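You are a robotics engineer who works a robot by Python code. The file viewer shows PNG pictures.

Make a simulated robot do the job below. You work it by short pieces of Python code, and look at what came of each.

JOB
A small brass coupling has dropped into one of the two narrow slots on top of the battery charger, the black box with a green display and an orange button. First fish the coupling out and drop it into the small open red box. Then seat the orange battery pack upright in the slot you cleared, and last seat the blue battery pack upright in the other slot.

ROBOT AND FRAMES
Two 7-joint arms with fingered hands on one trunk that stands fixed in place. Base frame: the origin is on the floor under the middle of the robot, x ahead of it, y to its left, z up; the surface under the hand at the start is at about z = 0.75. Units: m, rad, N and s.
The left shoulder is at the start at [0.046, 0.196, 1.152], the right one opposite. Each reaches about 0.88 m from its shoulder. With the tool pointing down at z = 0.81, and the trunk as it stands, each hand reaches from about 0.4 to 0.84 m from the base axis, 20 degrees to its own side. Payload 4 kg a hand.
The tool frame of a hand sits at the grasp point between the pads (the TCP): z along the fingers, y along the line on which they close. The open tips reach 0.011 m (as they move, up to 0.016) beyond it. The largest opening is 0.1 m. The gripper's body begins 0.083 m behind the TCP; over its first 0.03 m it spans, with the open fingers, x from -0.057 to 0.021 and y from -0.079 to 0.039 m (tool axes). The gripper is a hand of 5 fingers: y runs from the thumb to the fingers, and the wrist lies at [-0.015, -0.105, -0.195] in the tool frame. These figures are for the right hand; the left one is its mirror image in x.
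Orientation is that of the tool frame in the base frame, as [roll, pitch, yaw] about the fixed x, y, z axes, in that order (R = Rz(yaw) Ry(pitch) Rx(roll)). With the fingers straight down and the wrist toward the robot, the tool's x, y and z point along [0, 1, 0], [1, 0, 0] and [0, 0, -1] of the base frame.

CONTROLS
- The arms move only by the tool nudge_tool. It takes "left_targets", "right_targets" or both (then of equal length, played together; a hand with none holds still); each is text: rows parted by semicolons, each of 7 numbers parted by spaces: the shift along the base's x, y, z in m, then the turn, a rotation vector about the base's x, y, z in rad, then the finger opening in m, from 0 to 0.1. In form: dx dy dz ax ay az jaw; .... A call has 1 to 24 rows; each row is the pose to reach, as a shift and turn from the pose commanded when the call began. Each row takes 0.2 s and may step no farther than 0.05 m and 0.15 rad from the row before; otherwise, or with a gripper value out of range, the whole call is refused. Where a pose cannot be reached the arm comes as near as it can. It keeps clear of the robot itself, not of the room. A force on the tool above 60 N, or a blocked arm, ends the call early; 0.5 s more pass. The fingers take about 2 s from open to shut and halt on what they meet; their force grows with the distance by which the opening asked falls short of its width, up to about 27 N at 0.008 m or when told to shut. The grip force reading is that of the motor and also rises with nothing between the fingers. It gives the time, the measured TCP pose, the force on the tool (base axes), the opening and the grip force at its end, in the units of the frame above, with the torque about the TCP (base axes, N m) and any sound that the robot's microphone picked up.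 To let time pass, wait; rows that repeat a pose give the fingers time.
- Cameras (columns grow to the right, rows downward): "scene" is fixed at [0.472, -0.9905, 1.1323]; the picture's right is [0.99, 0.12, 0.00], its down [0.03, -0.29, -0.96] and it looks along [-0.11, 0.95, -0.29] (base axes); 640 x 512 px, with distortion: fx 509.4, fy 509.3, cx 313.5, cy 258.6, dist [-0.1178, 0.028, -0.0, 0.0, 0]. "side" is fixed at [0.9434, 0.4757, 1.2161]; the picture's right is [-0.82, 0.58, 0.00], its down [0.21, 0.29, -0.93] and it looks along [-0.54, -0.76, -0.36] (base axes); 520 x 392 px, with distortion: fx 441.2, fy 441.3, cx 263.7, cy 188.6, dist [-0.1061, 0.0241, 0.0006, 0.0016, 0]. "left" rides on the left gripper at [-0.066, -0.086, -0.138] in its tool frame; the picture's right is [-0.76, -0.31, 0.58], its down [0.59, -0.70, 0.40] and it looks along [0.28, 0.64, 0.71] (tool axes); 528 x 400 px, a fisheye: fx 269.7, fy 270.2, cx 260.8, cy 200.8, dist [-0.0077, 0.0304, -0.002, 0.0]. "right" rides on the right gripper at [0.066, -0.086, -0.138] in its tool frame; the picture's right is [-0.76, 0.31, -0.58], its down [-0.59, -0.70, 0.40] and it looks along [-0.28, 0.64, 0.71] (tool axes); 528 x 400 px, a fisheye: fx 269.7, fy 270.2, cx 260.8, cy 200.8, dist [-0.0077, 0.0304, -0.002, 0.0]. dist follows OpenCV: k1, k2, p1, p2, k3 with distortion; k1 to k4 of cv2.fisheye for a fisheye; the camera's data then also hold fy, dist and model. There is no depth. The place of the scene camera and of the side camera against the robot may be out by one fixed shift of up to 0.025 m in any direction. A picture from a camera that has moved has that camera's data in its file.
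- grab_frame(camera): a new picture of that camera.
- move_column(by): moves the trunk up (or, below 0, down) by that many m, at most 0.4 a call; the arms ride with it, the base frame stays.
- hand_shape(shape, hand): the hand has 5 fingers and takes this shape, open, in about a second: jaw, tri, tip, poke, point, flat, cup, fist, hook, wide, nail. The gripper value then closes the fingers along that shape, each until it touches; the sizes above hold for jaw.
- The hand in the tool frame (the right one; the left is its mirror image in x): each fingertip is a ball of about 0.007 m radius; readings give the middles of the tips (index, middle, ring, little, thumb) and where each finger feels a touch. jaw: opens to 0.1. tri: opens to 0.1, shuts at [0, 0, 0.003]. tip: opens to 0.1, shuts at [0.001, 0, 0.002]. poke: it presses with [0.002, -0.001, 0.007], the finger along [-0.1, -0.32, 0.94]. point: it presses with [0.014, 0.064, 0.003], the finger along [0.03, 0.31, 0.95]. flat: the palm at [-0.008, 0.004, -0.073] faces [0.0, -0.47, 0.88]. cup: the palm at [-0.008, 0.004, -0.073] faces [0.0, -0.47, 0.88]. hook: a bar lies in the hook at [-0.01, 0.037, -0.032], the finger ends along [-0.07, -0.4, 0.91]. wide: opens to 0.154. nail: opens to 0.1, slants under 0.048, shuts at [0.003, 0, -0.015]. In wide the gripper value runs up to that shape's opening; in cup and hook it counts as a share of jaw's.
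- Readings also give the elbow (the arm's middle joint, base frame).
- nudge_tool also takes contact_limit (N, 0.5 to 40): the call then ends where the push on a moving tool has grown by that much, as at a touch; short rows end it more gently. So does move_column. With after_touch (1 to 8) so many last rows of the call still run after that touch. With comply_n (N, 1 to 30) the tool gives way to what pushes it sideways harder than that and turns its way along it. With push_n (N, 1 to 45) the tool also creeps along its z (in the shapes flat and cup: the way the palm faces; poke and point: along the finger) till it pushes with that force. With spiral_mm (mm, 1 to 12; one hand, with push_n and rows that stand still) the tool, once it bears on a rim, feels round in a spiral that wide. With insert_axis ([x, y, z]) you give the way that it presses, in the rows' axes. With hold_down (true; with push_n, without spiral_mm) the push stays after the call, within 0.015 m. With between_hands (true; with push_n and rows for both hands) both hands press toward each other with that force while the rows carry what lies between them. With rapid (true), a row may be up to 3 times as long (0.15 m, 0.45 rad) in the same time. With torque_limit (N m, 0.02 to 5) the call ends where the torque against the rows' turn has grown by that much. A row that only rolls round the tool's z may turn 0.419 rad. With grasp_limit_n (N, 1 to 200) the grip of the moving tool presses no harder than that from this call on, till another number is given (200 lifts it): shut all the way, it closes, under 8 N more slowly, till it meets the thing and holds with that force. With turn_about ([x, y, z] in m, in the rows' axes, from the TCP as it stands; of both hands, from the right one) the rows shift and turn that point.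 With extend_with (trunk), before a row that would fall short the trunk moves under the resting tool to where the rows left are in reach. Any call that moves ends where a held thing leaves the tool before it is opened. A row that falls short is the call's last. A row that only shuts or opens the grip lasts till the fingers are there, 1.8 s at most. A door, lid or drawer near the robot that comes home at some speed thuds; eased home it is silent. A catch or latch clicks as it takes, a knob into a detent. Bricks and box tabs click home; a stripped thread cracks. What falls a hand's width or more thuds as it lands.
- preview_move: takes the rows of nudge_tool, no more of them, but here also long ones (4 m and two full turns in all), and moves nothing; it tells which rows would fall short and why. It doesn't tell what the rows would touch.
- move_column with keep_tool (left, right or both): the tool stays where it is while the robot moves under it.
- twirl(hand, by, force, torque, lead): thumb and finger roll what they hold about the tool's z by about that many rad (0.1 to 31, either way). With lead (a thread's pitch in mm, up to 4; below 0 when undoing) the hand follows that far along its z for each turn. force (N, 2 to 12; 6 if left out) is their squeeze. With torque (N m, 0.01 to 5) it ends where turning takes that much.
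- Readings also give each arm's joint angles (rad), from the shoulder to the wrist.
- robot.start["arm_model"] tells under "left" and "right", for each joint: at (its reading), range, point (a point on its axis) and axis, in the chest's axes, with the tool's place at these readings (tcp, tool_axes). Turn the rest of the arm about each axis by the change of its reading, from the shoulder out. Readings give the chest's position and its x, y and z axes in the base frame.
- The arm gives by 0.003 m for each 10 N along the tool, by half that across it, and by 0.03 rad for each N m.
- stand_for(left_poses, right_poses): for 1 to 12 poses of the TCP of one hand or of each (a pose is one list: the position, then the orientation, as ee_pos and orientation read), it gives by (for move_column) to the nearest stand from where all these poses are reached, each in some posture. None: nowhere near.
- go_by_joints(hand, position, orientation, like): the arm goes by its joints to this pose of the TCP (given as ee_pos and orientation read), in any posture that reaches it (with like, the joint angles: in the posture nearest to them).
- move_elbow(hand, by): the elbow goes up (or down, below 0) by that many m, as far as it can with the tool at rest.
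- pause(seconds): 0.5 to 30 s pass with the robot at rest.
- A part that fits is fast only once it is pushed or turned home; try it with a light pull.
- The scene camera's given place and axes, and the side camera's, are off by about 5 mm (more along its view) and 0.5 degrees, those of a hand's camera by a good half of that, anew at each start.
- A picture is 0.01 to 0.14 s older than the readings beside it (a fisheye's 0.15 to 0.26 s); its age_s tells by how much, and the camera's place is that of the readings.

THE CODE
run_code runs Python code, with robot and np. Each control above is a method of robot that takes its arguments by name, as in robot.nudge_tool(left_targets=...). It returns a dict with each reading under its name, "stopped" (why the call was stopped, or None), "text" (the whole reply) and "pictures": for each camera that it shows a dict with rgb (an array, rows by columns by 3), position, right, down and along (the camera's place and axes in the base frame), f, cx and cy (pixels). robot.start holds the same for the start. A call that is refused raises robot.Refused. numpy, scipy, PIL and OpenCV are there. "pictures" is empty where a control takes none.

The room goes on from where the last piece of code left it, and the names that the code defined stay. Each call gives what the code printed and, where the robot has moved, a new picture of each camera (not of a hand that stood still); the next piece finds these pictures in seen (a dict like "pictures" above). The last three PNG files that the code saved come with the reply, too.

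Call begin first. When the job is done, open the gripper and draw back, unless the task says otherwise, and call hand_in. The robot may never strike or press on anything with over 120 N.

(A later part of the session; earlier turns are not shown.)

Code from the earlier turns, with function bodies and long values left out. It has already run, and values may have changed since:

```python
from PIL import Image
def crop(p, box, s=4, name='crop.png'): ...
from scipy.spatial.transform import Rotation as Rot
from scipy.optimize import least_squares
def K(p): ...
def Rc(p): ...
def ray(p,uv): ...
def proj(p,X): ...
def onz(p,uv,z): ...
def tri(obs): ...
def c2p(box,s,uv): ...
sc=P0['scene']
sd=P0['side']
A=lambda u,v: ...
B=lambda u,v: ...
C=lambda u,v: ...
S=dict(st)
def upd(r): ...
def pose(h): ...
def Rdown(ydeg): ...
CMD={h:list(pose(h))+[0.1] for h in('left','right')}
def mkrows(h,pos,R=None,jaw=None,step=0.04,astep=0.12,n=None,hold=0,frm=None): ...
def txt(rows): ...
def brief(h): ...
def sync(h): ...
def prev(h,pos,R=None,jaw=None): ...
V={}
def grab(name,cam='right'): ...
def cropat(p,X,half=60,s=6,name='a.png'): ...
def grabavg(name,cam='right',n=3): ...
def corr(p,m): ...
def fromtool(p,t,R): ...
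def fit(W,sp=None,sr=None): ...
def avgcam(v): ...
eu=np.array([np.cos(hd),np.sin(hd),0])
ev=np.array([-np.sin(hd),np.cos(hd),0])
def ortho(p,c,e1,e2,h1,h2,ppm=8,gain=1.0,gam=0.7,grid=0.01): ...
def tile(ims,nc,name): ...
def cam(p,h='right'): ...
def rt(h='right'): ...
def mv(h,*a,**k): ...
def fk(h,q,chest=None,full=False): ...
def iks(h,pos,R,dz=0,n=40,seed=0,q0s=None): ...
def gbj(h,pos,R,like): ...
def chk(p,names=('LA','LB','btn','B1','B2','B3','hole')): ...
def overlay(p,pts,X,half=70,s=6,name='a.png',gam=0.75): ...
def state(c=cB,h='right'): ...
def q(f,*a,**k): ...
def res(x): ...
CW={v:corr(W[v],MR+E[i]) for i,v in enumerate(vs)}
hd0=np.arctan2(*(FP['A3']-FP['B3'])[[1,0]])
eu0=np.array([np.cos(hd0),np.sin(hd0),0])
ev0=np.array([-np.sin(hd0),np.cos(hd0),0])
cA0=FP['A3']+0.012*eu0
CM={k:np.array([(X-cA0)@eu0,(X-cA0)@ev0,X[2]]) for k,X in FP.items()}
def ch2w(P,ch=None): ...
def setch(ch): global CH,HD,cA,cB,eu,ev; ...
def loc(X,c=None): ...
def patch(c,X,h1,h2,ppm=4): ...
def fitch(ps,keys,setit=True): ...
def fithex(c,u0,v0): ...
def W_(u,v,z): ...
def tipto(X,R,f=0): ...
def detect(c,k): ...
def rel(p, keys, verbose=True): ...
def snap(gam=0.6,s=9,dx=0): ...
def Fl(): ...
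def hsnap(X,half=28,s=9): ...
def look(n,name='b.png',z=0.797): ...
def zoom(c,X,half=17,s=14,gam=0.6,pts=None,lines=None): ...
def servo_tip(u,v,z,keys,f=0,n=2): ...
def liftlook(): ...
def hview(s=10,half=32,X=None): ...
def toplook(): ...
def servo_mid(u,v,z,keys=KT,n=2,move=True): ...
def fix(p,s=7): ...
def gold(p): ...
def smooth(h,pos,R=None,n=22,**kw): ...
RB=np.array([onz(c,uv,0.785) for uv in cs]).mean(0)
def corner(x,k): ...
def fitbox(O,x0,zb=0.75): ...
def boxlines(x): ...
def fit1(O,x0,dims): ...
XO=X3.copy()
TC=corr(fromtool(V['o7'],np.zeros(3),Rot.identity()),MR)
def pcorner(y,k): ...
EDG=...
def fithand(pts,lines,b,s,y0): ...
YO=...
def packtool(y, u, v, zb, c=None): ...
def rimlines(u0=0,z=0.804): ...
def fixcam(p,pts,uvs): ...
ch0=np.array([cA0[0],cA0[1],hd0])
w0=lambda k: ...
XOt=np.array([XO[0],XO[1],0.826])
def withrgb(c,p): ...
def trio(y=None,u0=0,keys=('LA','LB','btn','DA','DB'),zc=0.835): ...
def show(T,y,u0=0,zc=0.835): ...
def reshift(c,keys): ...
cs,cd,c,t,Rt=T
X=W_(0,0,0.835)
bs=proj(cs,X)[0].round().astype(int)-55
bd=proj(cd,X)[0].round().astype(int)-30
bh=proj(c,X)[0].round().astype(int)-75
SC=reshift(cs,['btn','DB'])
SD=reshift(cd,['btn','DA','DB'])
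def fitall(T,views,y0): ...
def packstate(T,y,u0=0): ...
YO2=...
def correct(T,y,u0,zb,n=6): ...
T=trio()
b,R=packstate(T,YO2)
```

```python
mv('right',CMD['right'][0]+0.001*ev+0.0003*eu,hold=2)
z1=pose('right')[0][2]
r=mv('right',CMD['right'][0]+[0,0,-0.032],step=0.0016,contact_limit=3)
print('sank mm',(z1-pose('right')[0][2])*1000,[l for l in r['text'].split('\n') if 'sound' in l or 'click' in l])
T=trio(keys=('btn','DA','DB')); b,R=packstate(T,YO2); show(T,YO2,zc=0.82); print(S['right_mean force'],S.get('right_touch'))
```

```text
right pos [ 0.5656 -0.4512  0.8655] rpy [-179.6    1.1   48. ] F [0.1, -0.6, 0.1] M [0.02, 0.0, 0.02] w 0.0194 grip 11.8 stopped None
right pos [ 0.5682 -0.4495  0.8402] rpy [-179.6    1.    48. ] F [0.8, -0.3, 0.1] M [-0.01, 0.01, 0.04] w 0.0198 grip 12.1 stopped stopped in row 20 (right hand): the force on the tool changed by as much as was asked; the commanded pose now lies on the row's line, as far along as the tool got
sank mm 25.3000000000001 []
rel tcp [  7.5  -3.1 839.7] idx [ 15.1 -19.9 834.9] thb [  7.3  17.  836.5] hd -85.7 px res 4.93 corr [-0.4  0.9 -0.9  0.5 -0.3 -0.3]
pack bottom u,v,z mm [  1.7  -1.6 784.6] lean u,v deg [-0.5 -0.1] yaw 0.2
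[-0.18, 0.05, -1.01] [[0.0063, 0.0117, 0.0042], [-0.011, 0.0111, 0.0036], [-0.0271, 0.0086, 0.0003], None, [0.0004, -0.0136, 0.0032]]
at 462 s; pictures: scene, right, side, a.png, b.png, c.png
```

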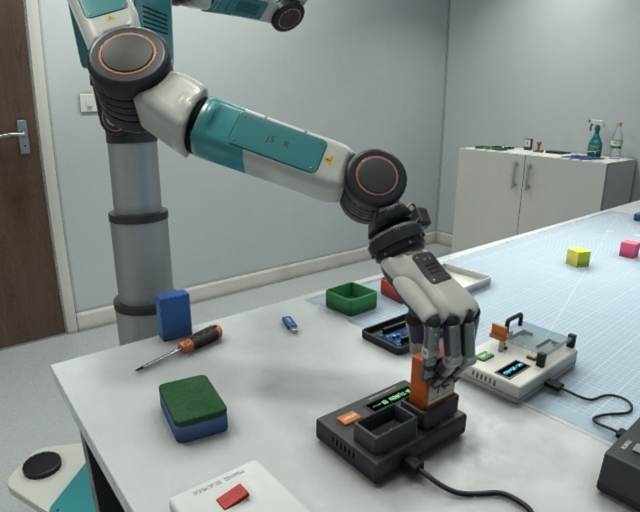

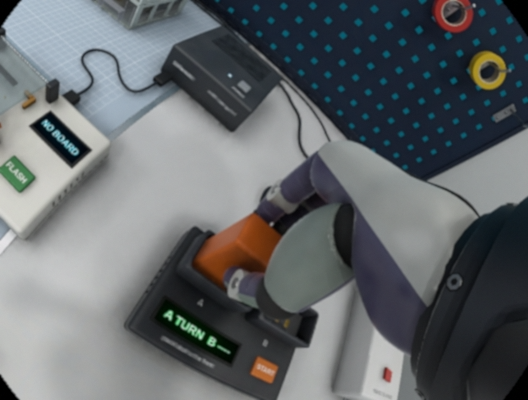

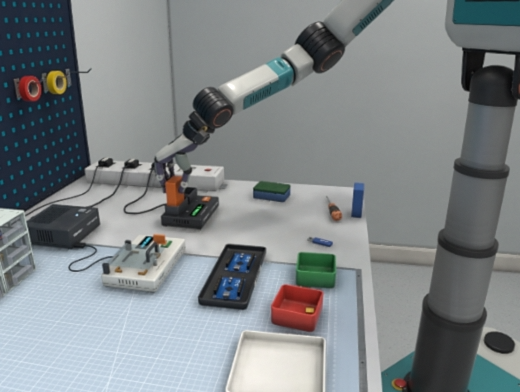

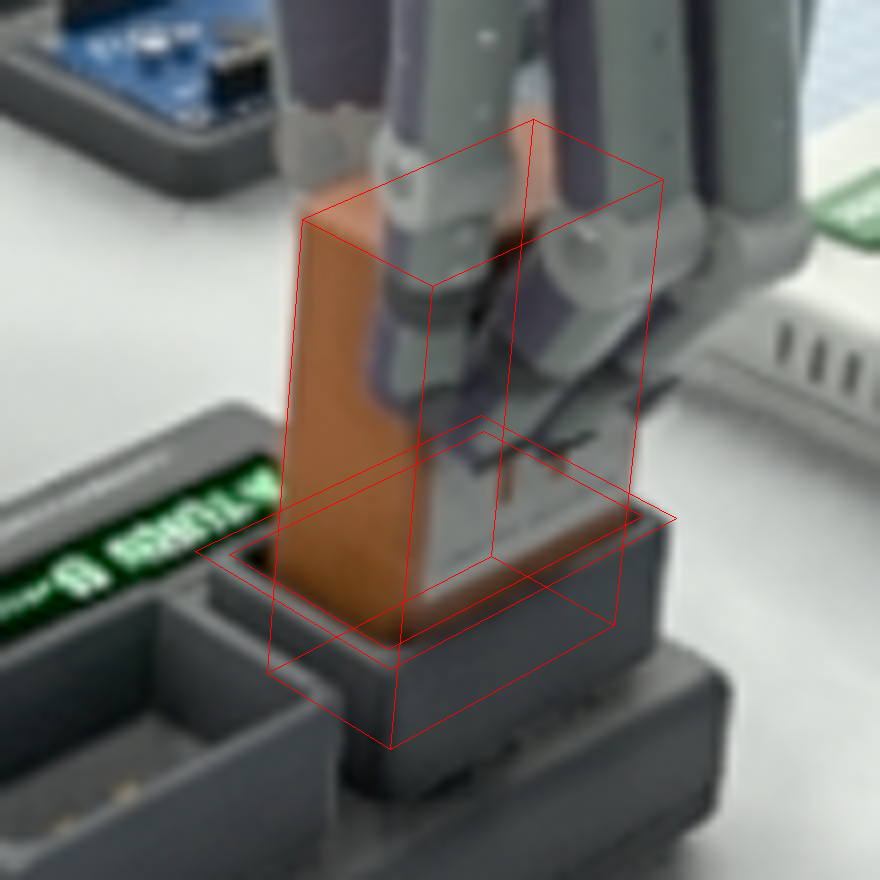

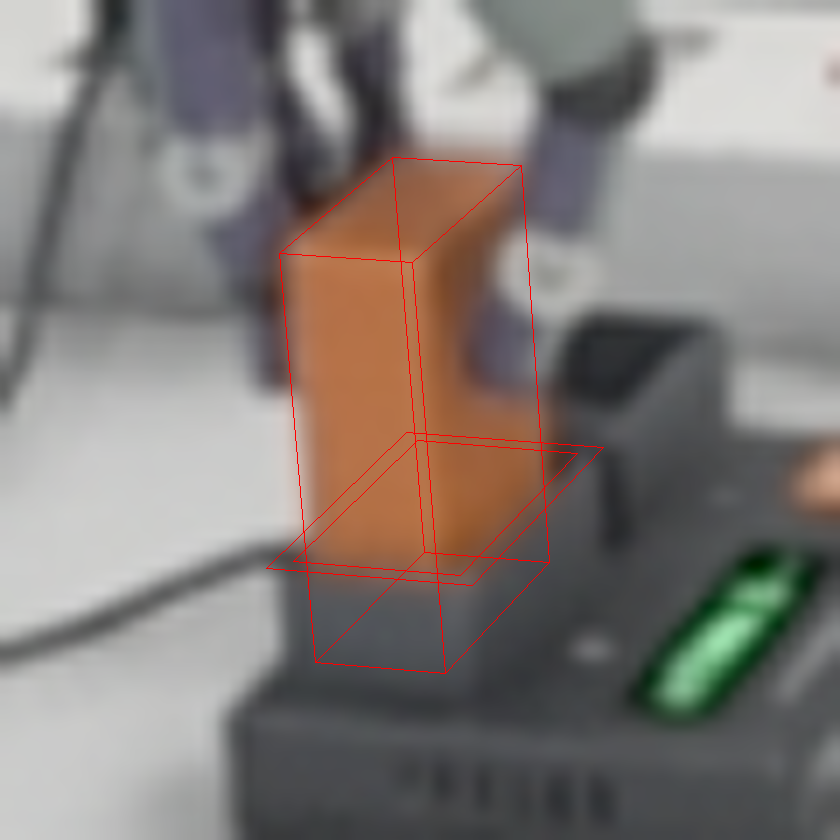

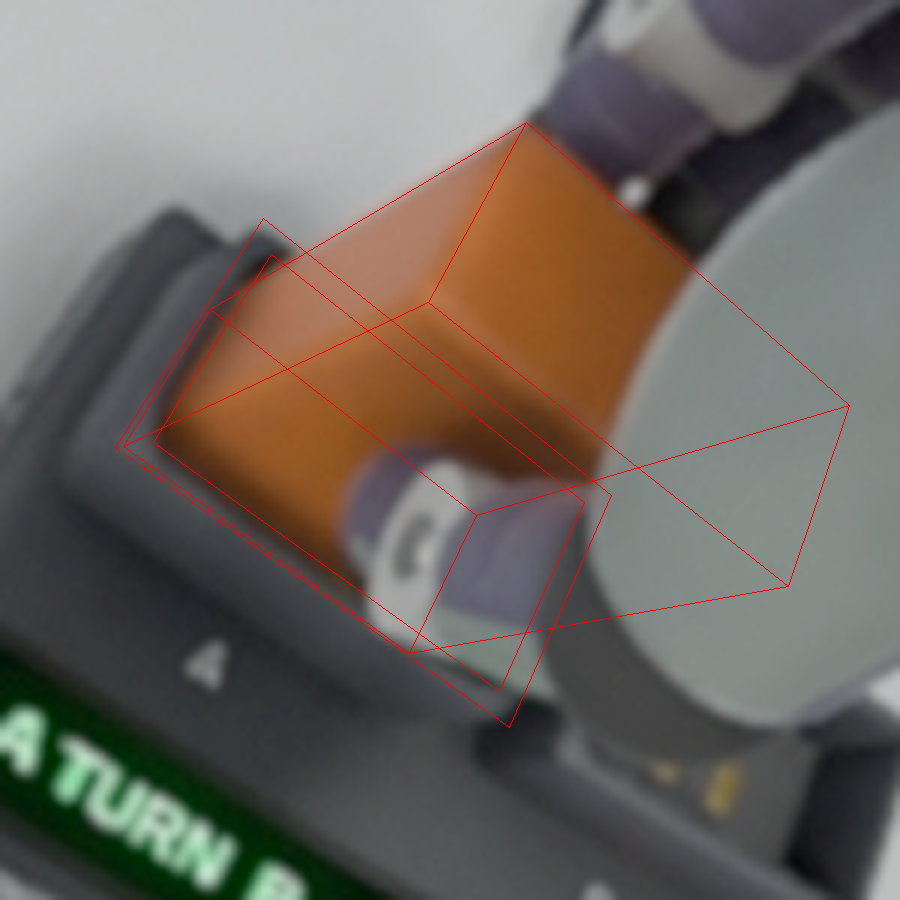

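```python
c=T[2]
i1=ortho(c,W_(-0.03,0.05,0.7803),-eu,-ev,0.075,0.04,7,1.2,grid=None)
i2=ortho(CW['v6'],ch2w([-0.03,0.05,0.7803],ch0)[0],-eu0,-ev0,0.075,0.04,7,1.2,grid=None)
tile([i1,i2],1,'a.png')
t,R=pose('right')
R180=Rot.from_rotvec([0,0,np.pi])*R
for u0 in(0,-0.072):
    Pq=[list(W_(u0-0.006,0.002,z))+list(R180.as_euler('xyz')) for z in(0.84,0.88)]
    r=robot.stand_for(right_poses=Pq); print(r['text'])
qq=np.array(S['right_joint angles'])
PL=np.array([0.40,-0.36,0.805])
for y in(-10,30,70,110,125):
    print(y,end=''); o=iks('right',PL,Rdown(y),q0s=[qq]); qq=o[0] if o else qq
for y in(70,30,-10,-55,-70,-85):
    print(y,end=''); o=iks('right',PL,Rdown(y),q0s=[qq]); qq=o[0] if o else qq
```

```text
by: None
by: -0.5
-10  q [ 0.05  0.91 -0.74  1.54  0.09 -0.6   1.16] margin 0.98 elbow [ 0.05 -0.45  1.18]
30  q [ 0.7   1.07 -1.68  1.35 -0.06  0.03  1.25] margin 0.88 elbow [ 0.14 -0.48  1.26]
70  q [ 0.47  0.91 -1.08  1.02 -1.03  0.8   1.38] margin 0.99 elbow [ 0.14 -0.45  1.21]
110  q [ 0.73  0.71 -1.32  0.63 -1.09  1.26  0.81] margin 0.60 elbow [ 0.21 -0.4   1.21]
125  q [ 0.79  0.61 -1.4   0.49 -1.15  1.38  0.6 ] margin 0.46 elbow [ 0.24 -0.37  1.2 ]
70  q [ 0.47  0.91 -1.08  1.02 -1.03  0.8   1.38] margin 0.99 elbow [ 0.14 -0.45  1.21]
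30  q [ 0.7   1.07 -1.68  1.35 -0.06  0.03  1.25] margin 0.88 elbow [ 0.14 -0.48  1.26]
-10  q [ 0.05  0.91 -0.74  1.54  0.09 -0.6   1.16] margin 0.98 elbow [ 0.05 -0.45  1.18]
-55  q [-0.08  0.41 -0.22  1.53 -0.25 -1.15  1.35] margin 0.81 elbow [ 0.03 -0.33  1.09]
-70  q [-0.03  0.28 -0.13  1.48 -0.37 -1.3   1.47] margin 0.69 elbow [ 0.04 -0.29  1.08]
-85  q [ 0.04  0.18 -0.05  1.4  -0.47 -1.42  1.6 ] margin 0.58 elbow [ 0.07 -0.26  1.07]
at 462 s; pictures: scene, side, a.png
```

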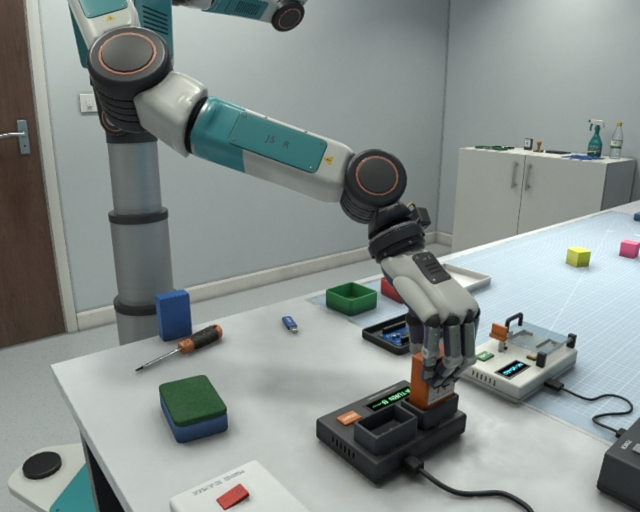

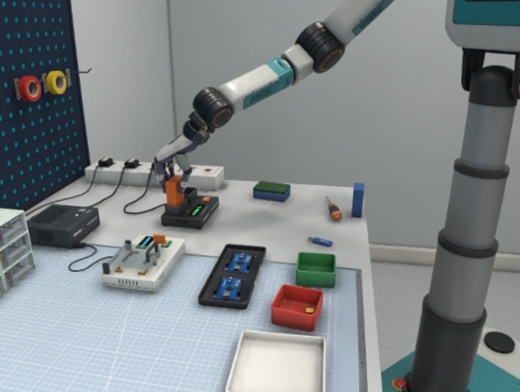

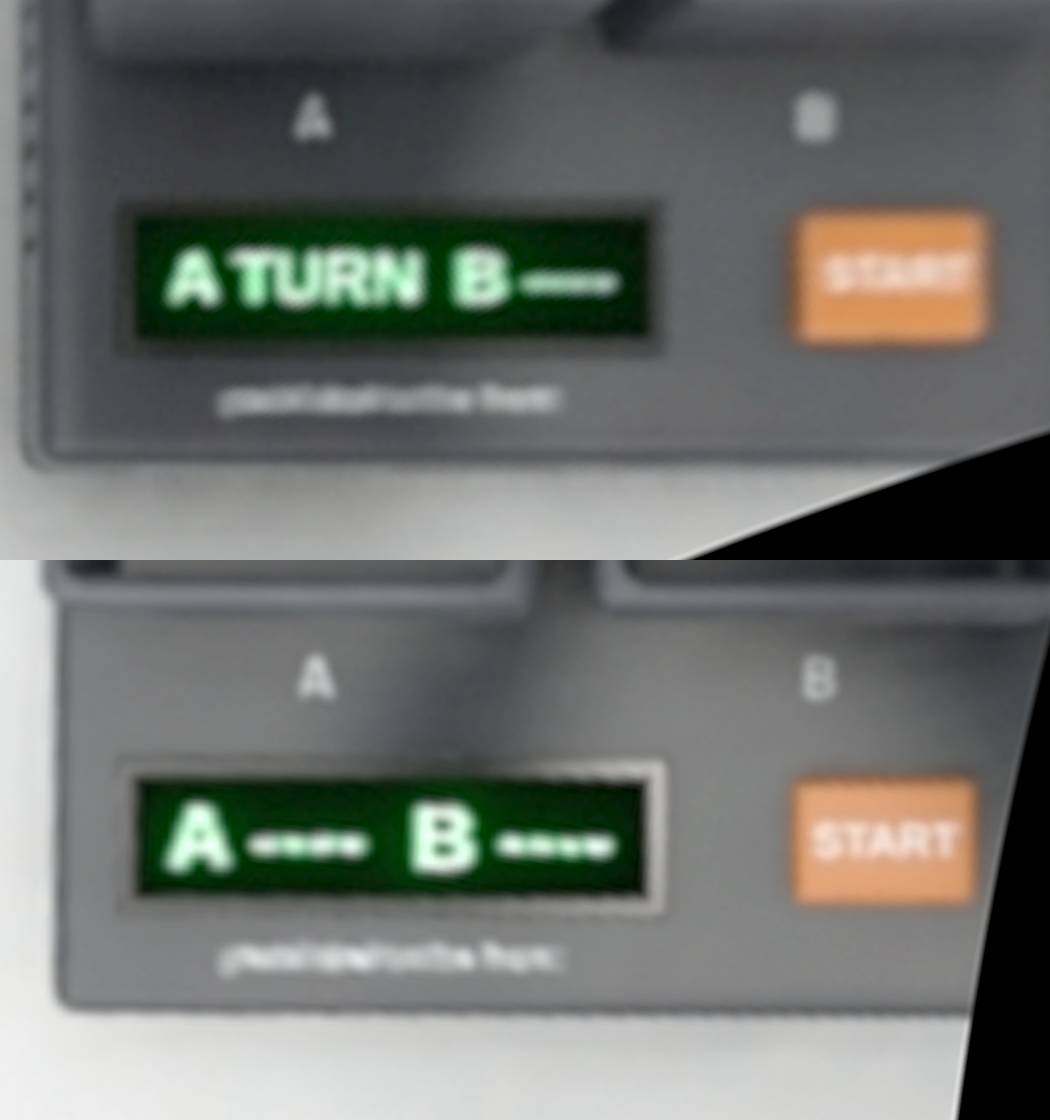

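```python
r=mv('right',CMD['right'][0]+[0,0,0.03]-0.001*eu,step=0.003,contact_limit=4)
r=smooth('right',CMD['right'][0]+[0,0,0.03],n=8)
PL=np.array([0.40,-0.33,0.0])
def packtool_w(y,P,ydeg):
    R=Rdown(ydeg)*Rot.from_rotvec(y[3:]).inv(); return np.array(P)-R.apply(y[:3]),R
t1,R1=packtool_w(YO2,PL+[0.04,-0.03,0.84],25); t2,R2=packtool_w(YO2,PL+[0,0,0.80],102)
rows=mkrows('right',t1,R1,n=8); rows+=[np.r_[t1+(t2-t1)*a-CMD['right'][0],(Rot.from_rotvec((R2*R1.inv()).as_rotvec()*a)*R1*CMD['right'][1].inv()).as_rotvec(),0] for a in np.arange(1,9)/8]
print(robot.preview_move(right_targets=txt(rows))['text'])
r=smooth('right',t1,R1,n=22); print(S['right_joint angles'],S['right_elbow'])
if not r['stopped']: r=smooth('right',t2,R2,n=22); print(S['right_joint angles'],S['right_elbow'])
p=grabavg('i1',n=2); c=dict(TC); c['rgb']=p['rgb']
Image.fromarray(zoom(c,[0,0,0.02],75,6,0.8,lines=[(pcorner(YO2,a),pcorner(YO2,b)) for a,b in EDG])).save('c.png')
```

```text
right pos [ 0.5634 -0.4512  0.8693] rpy [-179.3    1.5   47.8] F [-0.4, -0.2, -1.2] M [0.03, -0.01, 0.02] w 0.0197 grip 12.1 stopped None
right pos [ 0.5642 -0.4513  0.8976] rpy [-179.3    1.5   47.8] F [-0.1, 0.2, -1.7] M [0.01, 0.0, -0.02] w 0.0196 grip 12.1 stopped None
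every row is in reach
right fingertips at the last pose, as now bent (base frame): [[0.38, -0.316, 0.85], [0.397, -0.313, 0.851], [0.412, -0.309, 0.855], [0.427, -0.307, 0.867], [0.396, -0.35, 0.851]]
right pos [ 0.4361 -0.3551  0.895 ] rpy [-179.9    1.9  118.8] F [-0.2, 1.1, -2.1] M [-0.01, 0.02, -0.01] w 0.0194 grip 11.8 stopped None
[0.284, 1.121, -0.862, 1.587, 1.15, -0.44, -0.178] [0.0879, -0.4925, 1.2517]
right pos [ 0.3919 -0.3311  0.8559] rpy [-179.7    1.9 -163.9] F [0.4, 0.4, -0.5] M [0.01, 0.02, 0.02] w 0.0194 grip 12.0 stopped None
[0.504, 0.876, -0.922, 1.136, 1.78, -1.237, -1.986] [0.1516, -0.4413, 1.2117]
at 477 s; pictures: scene, right, side, c.png
```

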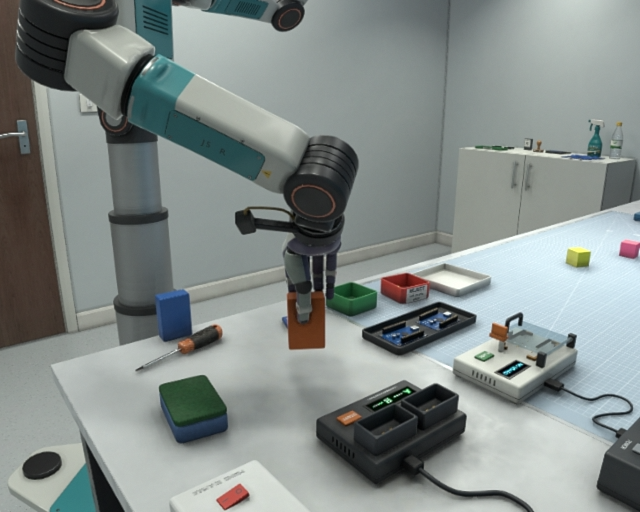

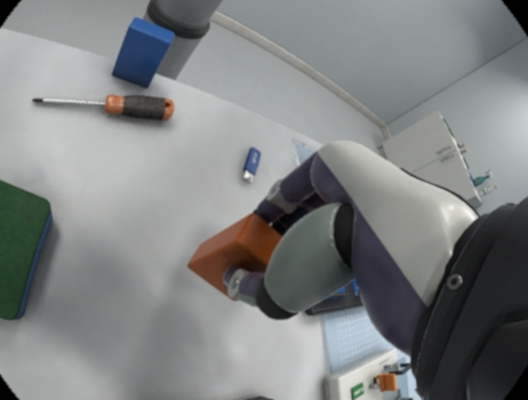

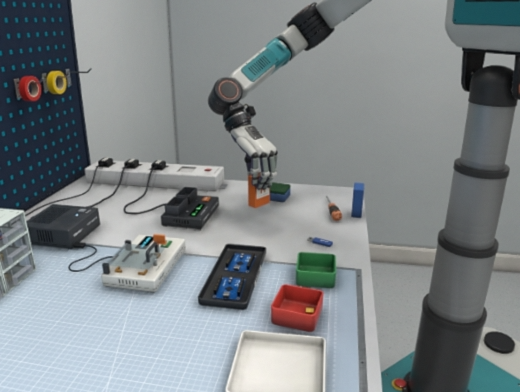

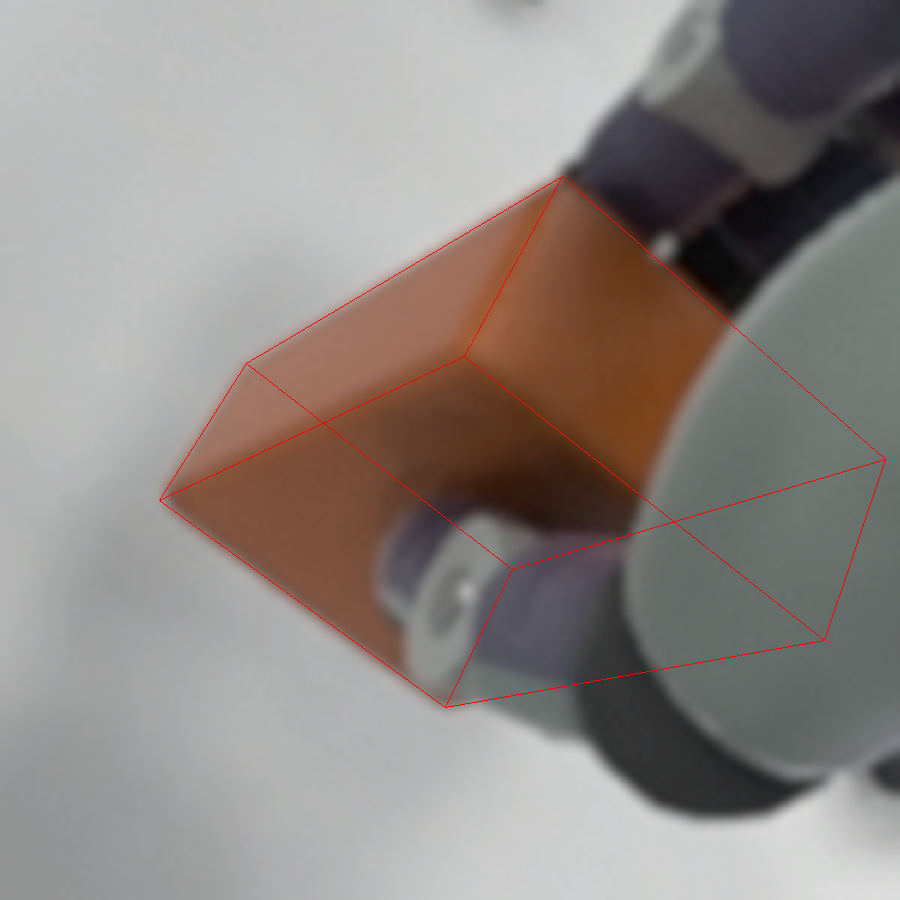

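```python
mv('right',CMD['right'][0]+[0,0,-0.035],step=0.007,contact_limit=4)
r=mv('right',CMD['right'][0]+[0,0,-0.022],step=0.0012,contact_limit=2.5)
upd(robot.pause(seconds=0.8)); print(S['right_mean force'],pose('right')[0])
if r['stopped']:
    if S['right_mean force'][2]<-0.4:
        mv('right',CMD['right'][0]+[0,0,-0.0008],hold=3); print(S['right_mean force'])
    t,R=pose('right'); PB=t+R.apply(YO2[:3]); print('pack foot',PB)
    mv('right',jaw=0.018,hold=3,grasp_limit_n=4)
    mv('right',jaw=0.05,hold=6)
    p=grabavg('r1',n=2); cropat(cam(p),PB+[0,0,0.05],70,6,'a.png')
    mv('right',CMD['right'][0]+[0,0,0.075],step=0.008,contact_limit=4)
```

```text
right pos [ 0.3885 -0.3314  0.8192] rpy [-179.8    1.8 -164. ] F [-1.2, 0.3, -1.7] M [0.02, 0.04, 0.02] w 0.0194 grip 12.3 stopped None
right pos [ 0.3888 -0.331   0.8049] rpy [-179.7    1.8 -164. ] F [-0.4, 1.1, 0.1] M [-0.03, 0.0, 0.01] w 0.0194 grip 12.4 stopped stopped in row 14 (right hand): the force on the tool changed by as much as was asked; the commanded pose now lies on the row's line, as far along as the tool got
[0.24, 0.07, -0.68] [ 0.3889 -0.3309  0.8049]
right pos [ 0.3901 -0.3303  0.805 ] rpy [-179.8    1.8 -164. ] F [-0.9, 0.5, 0.9] M [-0.03, -0.02, -0.02] w 0.0194 grip 12.1 stopped None
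[-0.6, -0.61, 0.36]
pack foot [ 0.3967 -0.3302  0.7499]
right pos [ 0.3902 -0.3306  0.805 ] rpy [-179.6    2.1 -164. ] F [-1.2, 0.0, 0.0] M [-0.02, 0.0, 0.0] w 0.0206 grip 4.6 stopped None
right pos [ 0.3906 -0.3306  0.8037] rpy [-179.7    2.1 -164. ] F [0.4, -0.1, -0.2] M [0.0, 0.01, -0.02] w 0.0512 grip 0.0 stopped None
a.png box (182, 190, 322, 330) s 6
right pos [ 0.3899 -0.3306  0.8794] rpy [-179.7    2.1 -164. ] F [0.2, -0.4, 0.2] M [-0.03, -0.01, 0.04] w 0.0512 grip 0.1 stopped None
at 491 s; pictures: scene, right, side, a.png
```

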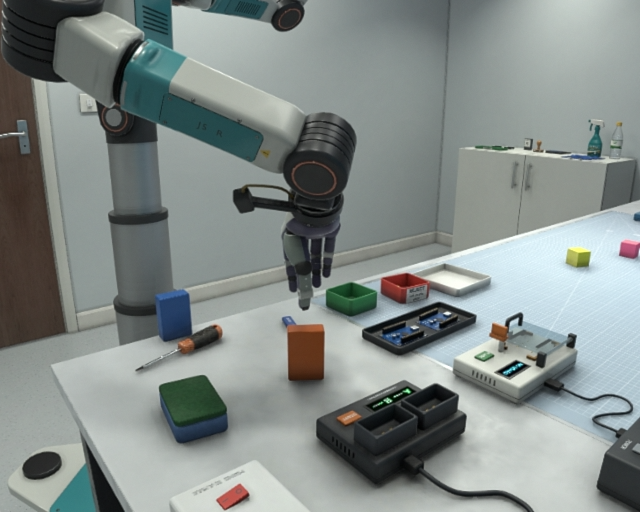

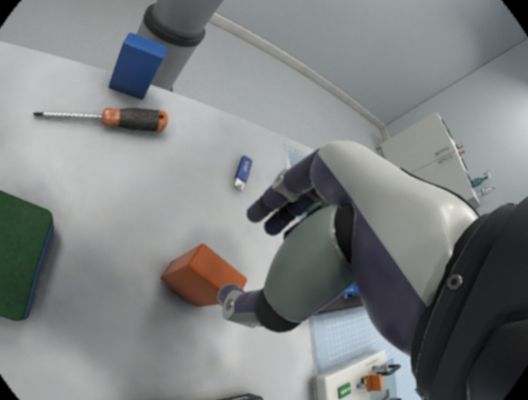

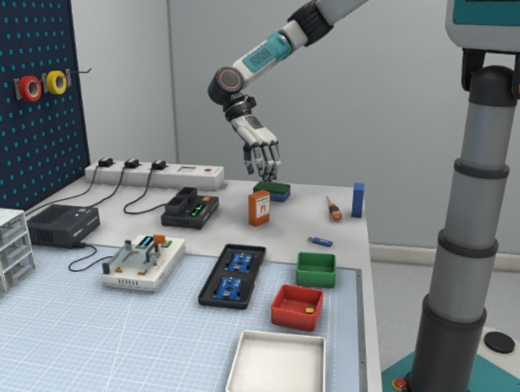

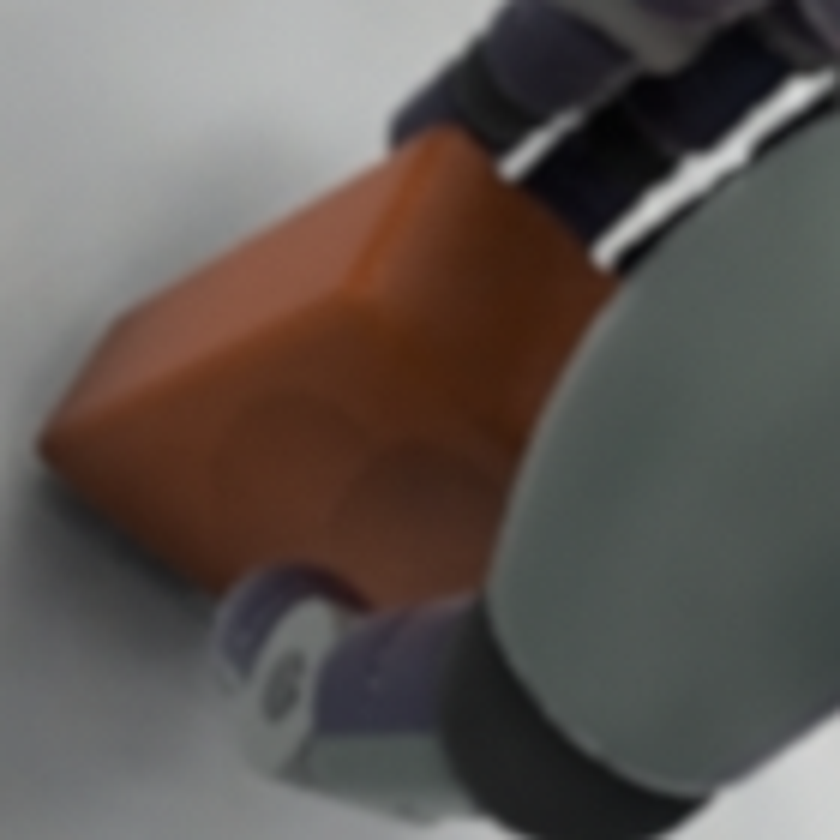

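```python
V['r2']=grabavg('r2',n=2)
Pc=np.array([PB[0],PB[1],0])
prev('right',Pc+[0,0,0.885],Rdown(14))
mv('right',Pc+[0,0,0.885],Rdown(14),astep=0.1); print(S['right_joint angles'],S['right_elbow'])
prev('right',Pc+[0,0,0.885],Rdown(-78))
mv('right',Pc+[0,0,0.885],Rdown(-78),astep=0.1); print(S['right_joint angles'],S['right_elbow'])
mv('right',Pc+[0,0,0.86]+0.006*Rdown(-78).apply([1,0,0]),step=0.01,hold=2)
p=grabavg('r3',n=3)
XO2=np.array([PB[0],PB[1],np.radians(-78),0.05,0.024,0.826,0.751])
c=cam(p); b3=proj(c,Pc+[0,0,0.81])[0].round().astype(int)-70
Image.fromarray(zoom(c,Pc+[0,0,0.81],70,6,0.8,lines=boxlines(XO2))).save('a.png')
c2=cam(V['r2']); b2=proj(c2,Pc+[0,0,0.81])[0].round().astype(int)-70
Image.fromarray(zoom(c2,Pc+[0,0,0.81],70,6,0.8,lines=boxlines(XO2))).save('b.png')
```

```text
every row is in reach
right fingertips at the last pose, as now bent (base frame): [[0.428, -0.317, 0.882], [0.432, -0.333, 0.882], [0.436, -0.35, 0.887], [0.442, -0.364, 0.9], [0.368, -0.338, 0.885]]
right pos [ 0.3996 -0.3307  0.8873] rpy [-179.8    0.1  103.9] F [0.2, -0.2, 1.1] M [0.01, 0.01, 0.06] w 0.0512 grip 0.1 stopped None
[-0.049, 1.033, -0.545, 1.773, 0.592, -0.574, 0.428] [0.0381, -0.4815, 1.219]
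every row is in reach
right fingertips at the last pose, as now bent (base frame): [[0.411, -0.36, 0.882], [0.394, -0.364, 0.882], [0.378, -0.367, 0.887], [0.364, -0.373, 0.9], [0.392, -0.299, 0.885]]
right pos [ 0.398  -0.3317  0.886 ] rpy [179.9   0.   12. ] F [-0.2, 0.6, -0.5] M [-0.01, 0.0, -0.01] w 0.0512 grip 0.1 stopped None
[-0.005, 0.29, -0.171, 1.735, -0.367, -1.651, 1.51] [0.0465, -0.2849, 1.0791]
right pos [ 0.4043 -0.329   0.8614] rpy [179.9   0.2  12.3] F [-0.1, -0.4, 0.0] M [0.03, 0.01, -0.01] w 0.0512 grip 0.1 stopped None
at 501 s; pictures: scene, right, side, a.png, b.png
```

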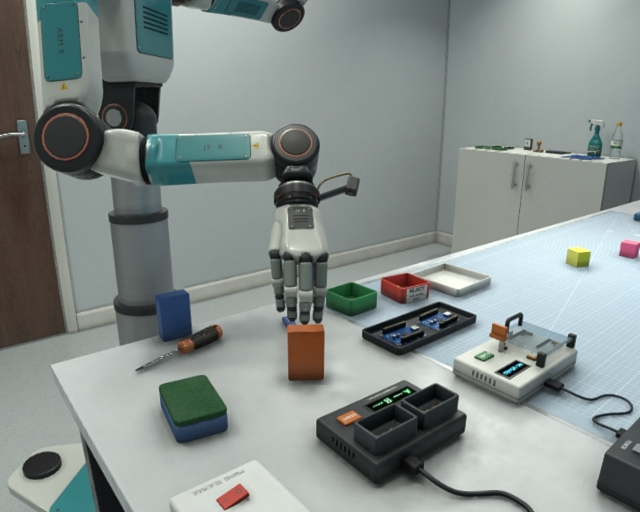

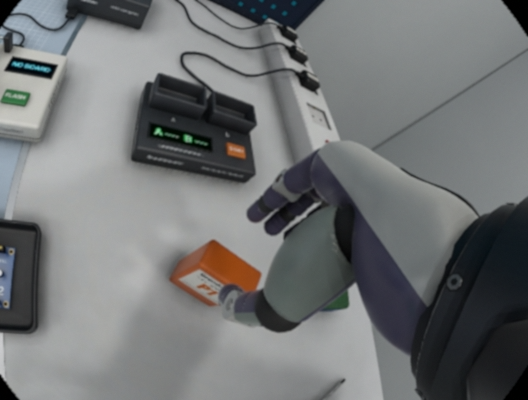

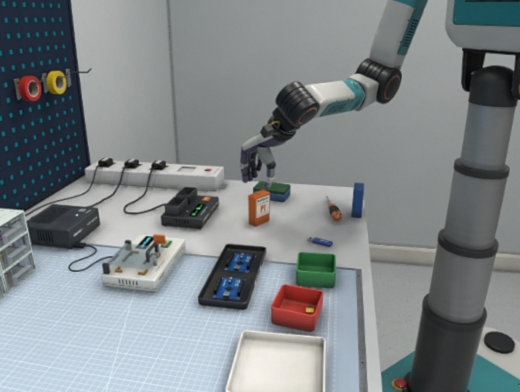

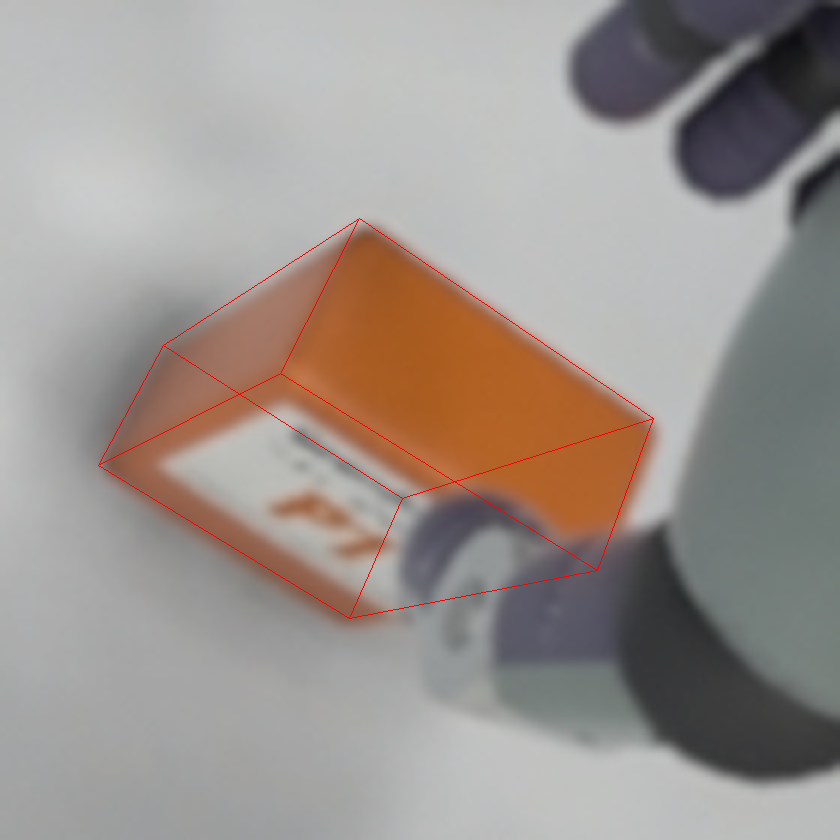

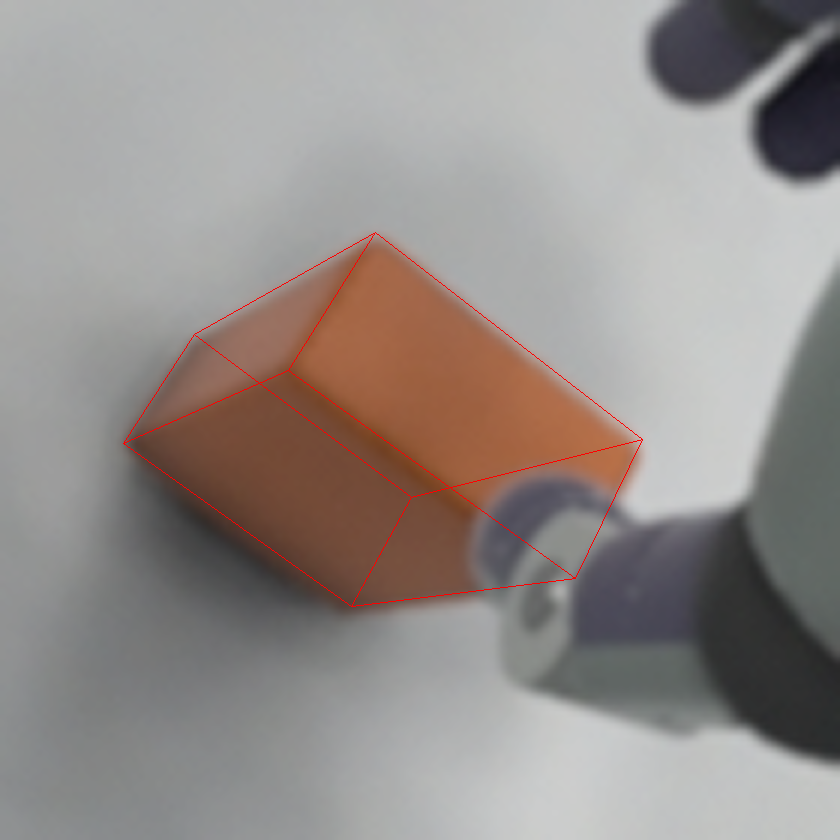

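```python
def pick(z=0.804,dx=0.0,dy=0.0):
    R=CMD['right'][1]
    r=mv('right',CMD['right'][0]*[1,1,0]+[0,0,z]+R.apply([dx,dy,0])*[1,1,0],step=0.005,contact_limit=3,hold=1)
    if r['stopped']: return False
    mv('right',jaw=0.032,hold=5)
    r=mv('right',jaw=0.0,hold=8,grasp_limit_n=6); print(S['right_fingertips'],S.get('right_touch'))
    r=mv('right',jaw=0.0,hold=4,grasp_limit_n=14); print(S['right_fingertips'],S.get('right_touch'))
    r=mv('right',CMD['right'][0]+[0,0,0.012],step=0.003,hold=3); print(S['right_mean force'])
    return not r['stopped']
if pick(dx=-0.0015):
    r=smooth('right',CMD['right'][0]+[0,0,0.075],n=10)
    p=grabavg('i2',n=2); c=dict(TC); c['rgb']=p['rgb']; print(S.get('right_touch'))
    Y0=np.array([-0.007,-0.001,0.054,0,0,0])
    Image.fromarray(zoom(c,[0,0,0.02],75,6,0.8,lines=[(pcorner(Y0,a),pcorner(Y0,b)) for a,b in EDG])).save('c.png')
```

```text
right pos [ 0.4038 -0.3294  0.8052] rpy [179.8   0.2  12.3] F [0.7, -0.1, -0.7] M [0.03, -0.01, 0.03] w 0.0512 grip 0.0 stopped None
right pos [ 0.4036 -0.3293  0.8053] rpy [179.8   0.2  12.3] F [-0.1, -0.1, 1.0] M [0.04, 0.01, 0.01] w 0.0324 grip 0.0 stopped None
right pos [ 0.4036 -0.3293  0.8053] rpy [179.9   0.2  12.3] F [0.0, -0.9, 0.4] M [0.0, 0.05, -0.05] w 0.0214 grip 6.1 stopped None
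[[0.0059, 0.0185, 0.0046], [-0.0101, 0.0167, 0.0042], [-0.0275, 0.0154, 0.0001], [-0.0421, 0.0143, -0.0105], [0.0015, -0.019, 0.0025]] [[0.0071, 0.0132, 0.0041], [-0.0111, 0.0112, 0.0039], [-0.0271, 0.0103, 0.0003], None, [0.0006, -0.0138, 0.0032]]
right pos [ 0.4036 -0.3294  0.8052] rpy [179.8   0.2  12.3] F [0.4, -0.3, 0.1] M [-0.03, 0.04, 0.04] w 0.0205 grip 14.4 stopped None
[[0.0044, 0.0184, 0.0044], [-0.0109, 0.0155, 0.0037], [-0.0272, 0.0154, 0.0002], [-0.0416, 0.0132, -0.0108], [0.0015, -0.019, 0.0025]] [[0.0054, 0.0132, 0.0039], [-0.0106, 0.0112, 0.004], [-0.0271, 0.0102, 0.0003], None, [0.0002, -0.0147, 0.0026]]
right pos [ 0.4027 -0.3293  0.8176] rpy [179.9   0.2  12.3] F [-0.4, -0.3, -0.7] M [-0.01, -0.02, -0.01] w 0.0199 grip 14.0 stopped None
[-0.25, -0.04, -0.88]
right pos [ 0.4027 -0.3308  0.8932] rpy [179.9   0.2  12.3] F [0.3, 0.3, -1.8] M [-0.01, -0.02, -0.02] w 0.0199 grip 13.5 stopped None
[[0.0057, 0.0126, 0.0034], [-0.011, 0.0112, 0.0039], [-0.0268, 0.009, -0.0001], None, [-0.0001, -0.0143, 0.0032]]
at 514 s; pictures: scene, right, side, c.png
```

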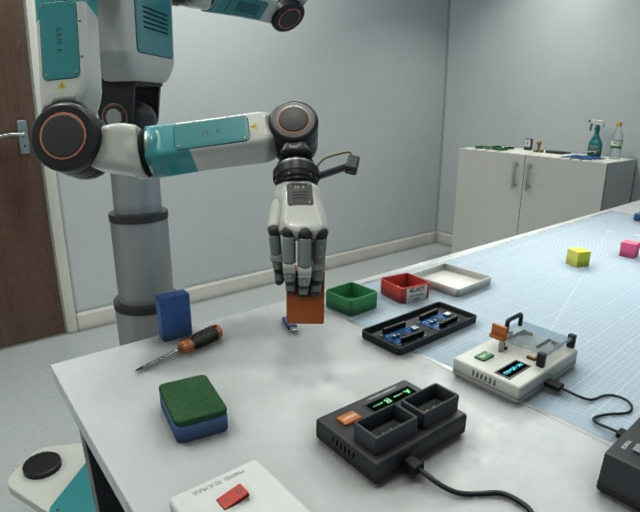

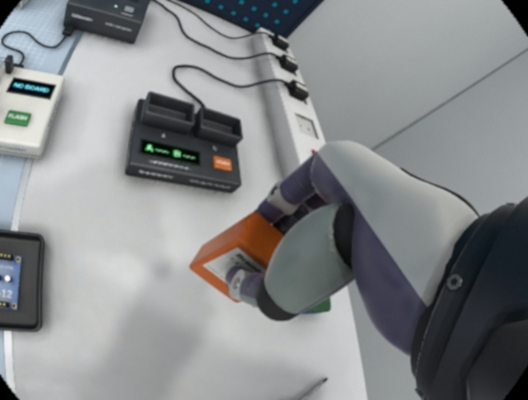

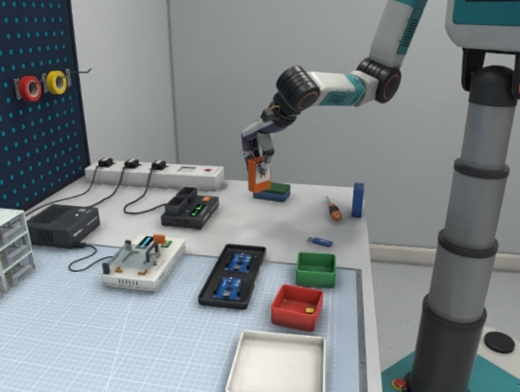

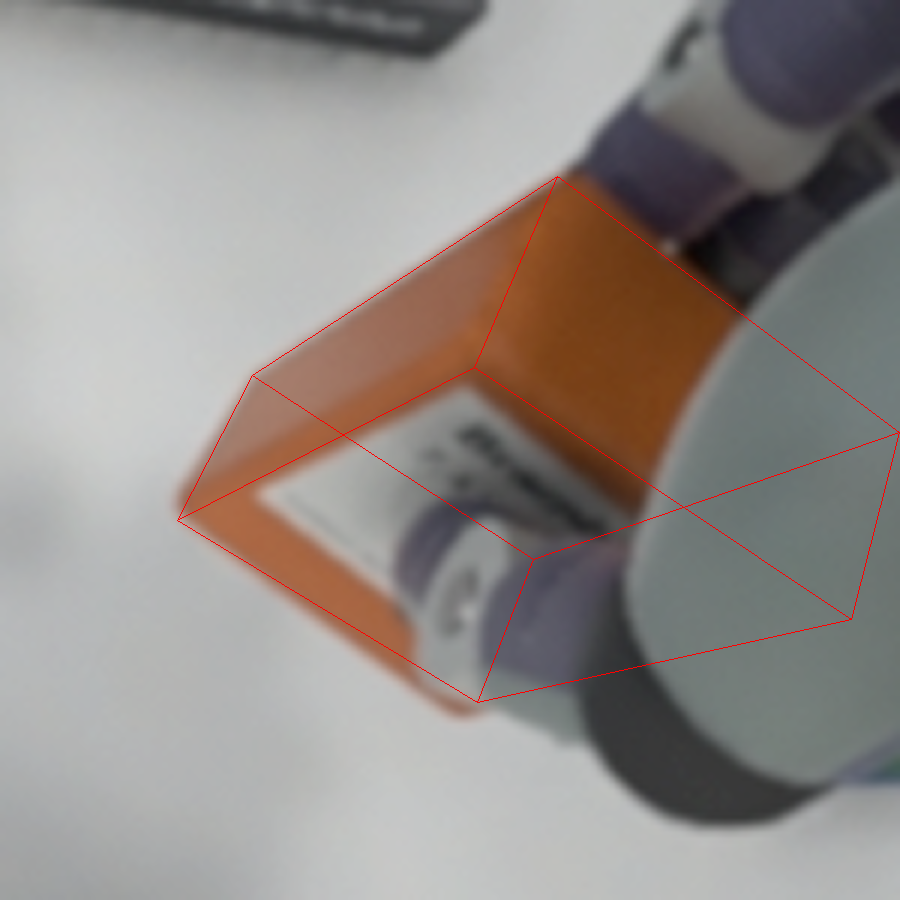

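```python
bh0=proj(TC,[0,0,0.02])[0].round().astype(int)-75
def fithand(pts,lines,b,s,y0):
    def res(y):
        r=[proj(TC,pcorner(y,k))[0]-np.array(c2p(b,s,uv)) for k,uv in pts.items()]; r=list(np.concatenate(r)/0.5)
        for (k1,k2),uv in lines:
            Pq=proj(TC,np.linspace(pcorner(y,k1),pcorner(y,k2),30)); u=np.array(c2p(b,s,uv)); i=min(np.argmin(np.linalg.norm(Pq-u,axis=1)),28)
            d=Pq[i+1]-Pq[i]; d/=np.linalg.norm(d); r.append((d[0]*(u-Pq[i])[1]-d[1]*(u-Pq[i])[0])/0.5)
        return np.r_[r,(y-y0)/np.array([.003,.003,.001,.05,.05,.1])]
    s_=least_squares(res,y0,x_scale=[.001]*3+[.01]*3); y=s_.x
    print('bottom mm',np.round(y[:3]*1000,1),'rot deg',np.round(np.degrees(y[3:]),1),'res',np.round(s_.fun[:-6]*0.5,1)); return y
Y3=fithand(dict(A=(572,164),D=(468,345),A0=(262,364),D0=(172,505),C0=(462,722)),[(('A','B'),(745,305))],bh0,6,np.array([-0.007,-0.001,0.055,0,0,0.08]))
t,R=packtool(Y3,0,0,0.84)
r=smooth('right',t,R,n=22); print(S['right_joint angles'])
t,R=packtool(Y3,0,0,0.817); smooth('right',t,R,n=7)
T=trio(); b,R=packstate(T,Y3); show(T,Y3)
```

```text
bottom mm [-6.2 -2.3 52.4] rot deg [ 0.2 -0.1  5.2] res [-0.1  0.   0.5 -0.7 -0.1  0.7  0.2 -0.1  0.2 -0.9 -1.4]
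right pos [ 0.5652 -0.4492  0.8945] rpy [-179.9    0.    48.4] F [-0.5, -0.9, -1.6] M [0.01, -0.04, 0.01] w 0.0187 grip 14.0 stopped None
[0.398, 0.527, -0.225, 1.138, 0.105, -1.007, 0.845]
right pos [ 0.566  -0.4475  0.8708] rpy [-179.9   -0.1   48.4] F [-0.4, 0.5, -1.1] M [-0.01, 0.01, 0.01] w 0.0187 grip 13.4 stopped None
rel tcp [  6.8  -1.5 870.6] idx [ 14.2 -18.1 866.5] thb [  4.2  16.6 867.8] hd -85.3 px res 0.27 corr [-0.5  1.2  0.2 -0.4  0.1 -2.4]
pack bottom u,v,z mm [  0.4   0.4 818.2] lean u,v deg [ 0.1 -0.2] yaw -0.5
at 523 s; pictures: scene, right, side, a.png, b.png, c.png
```

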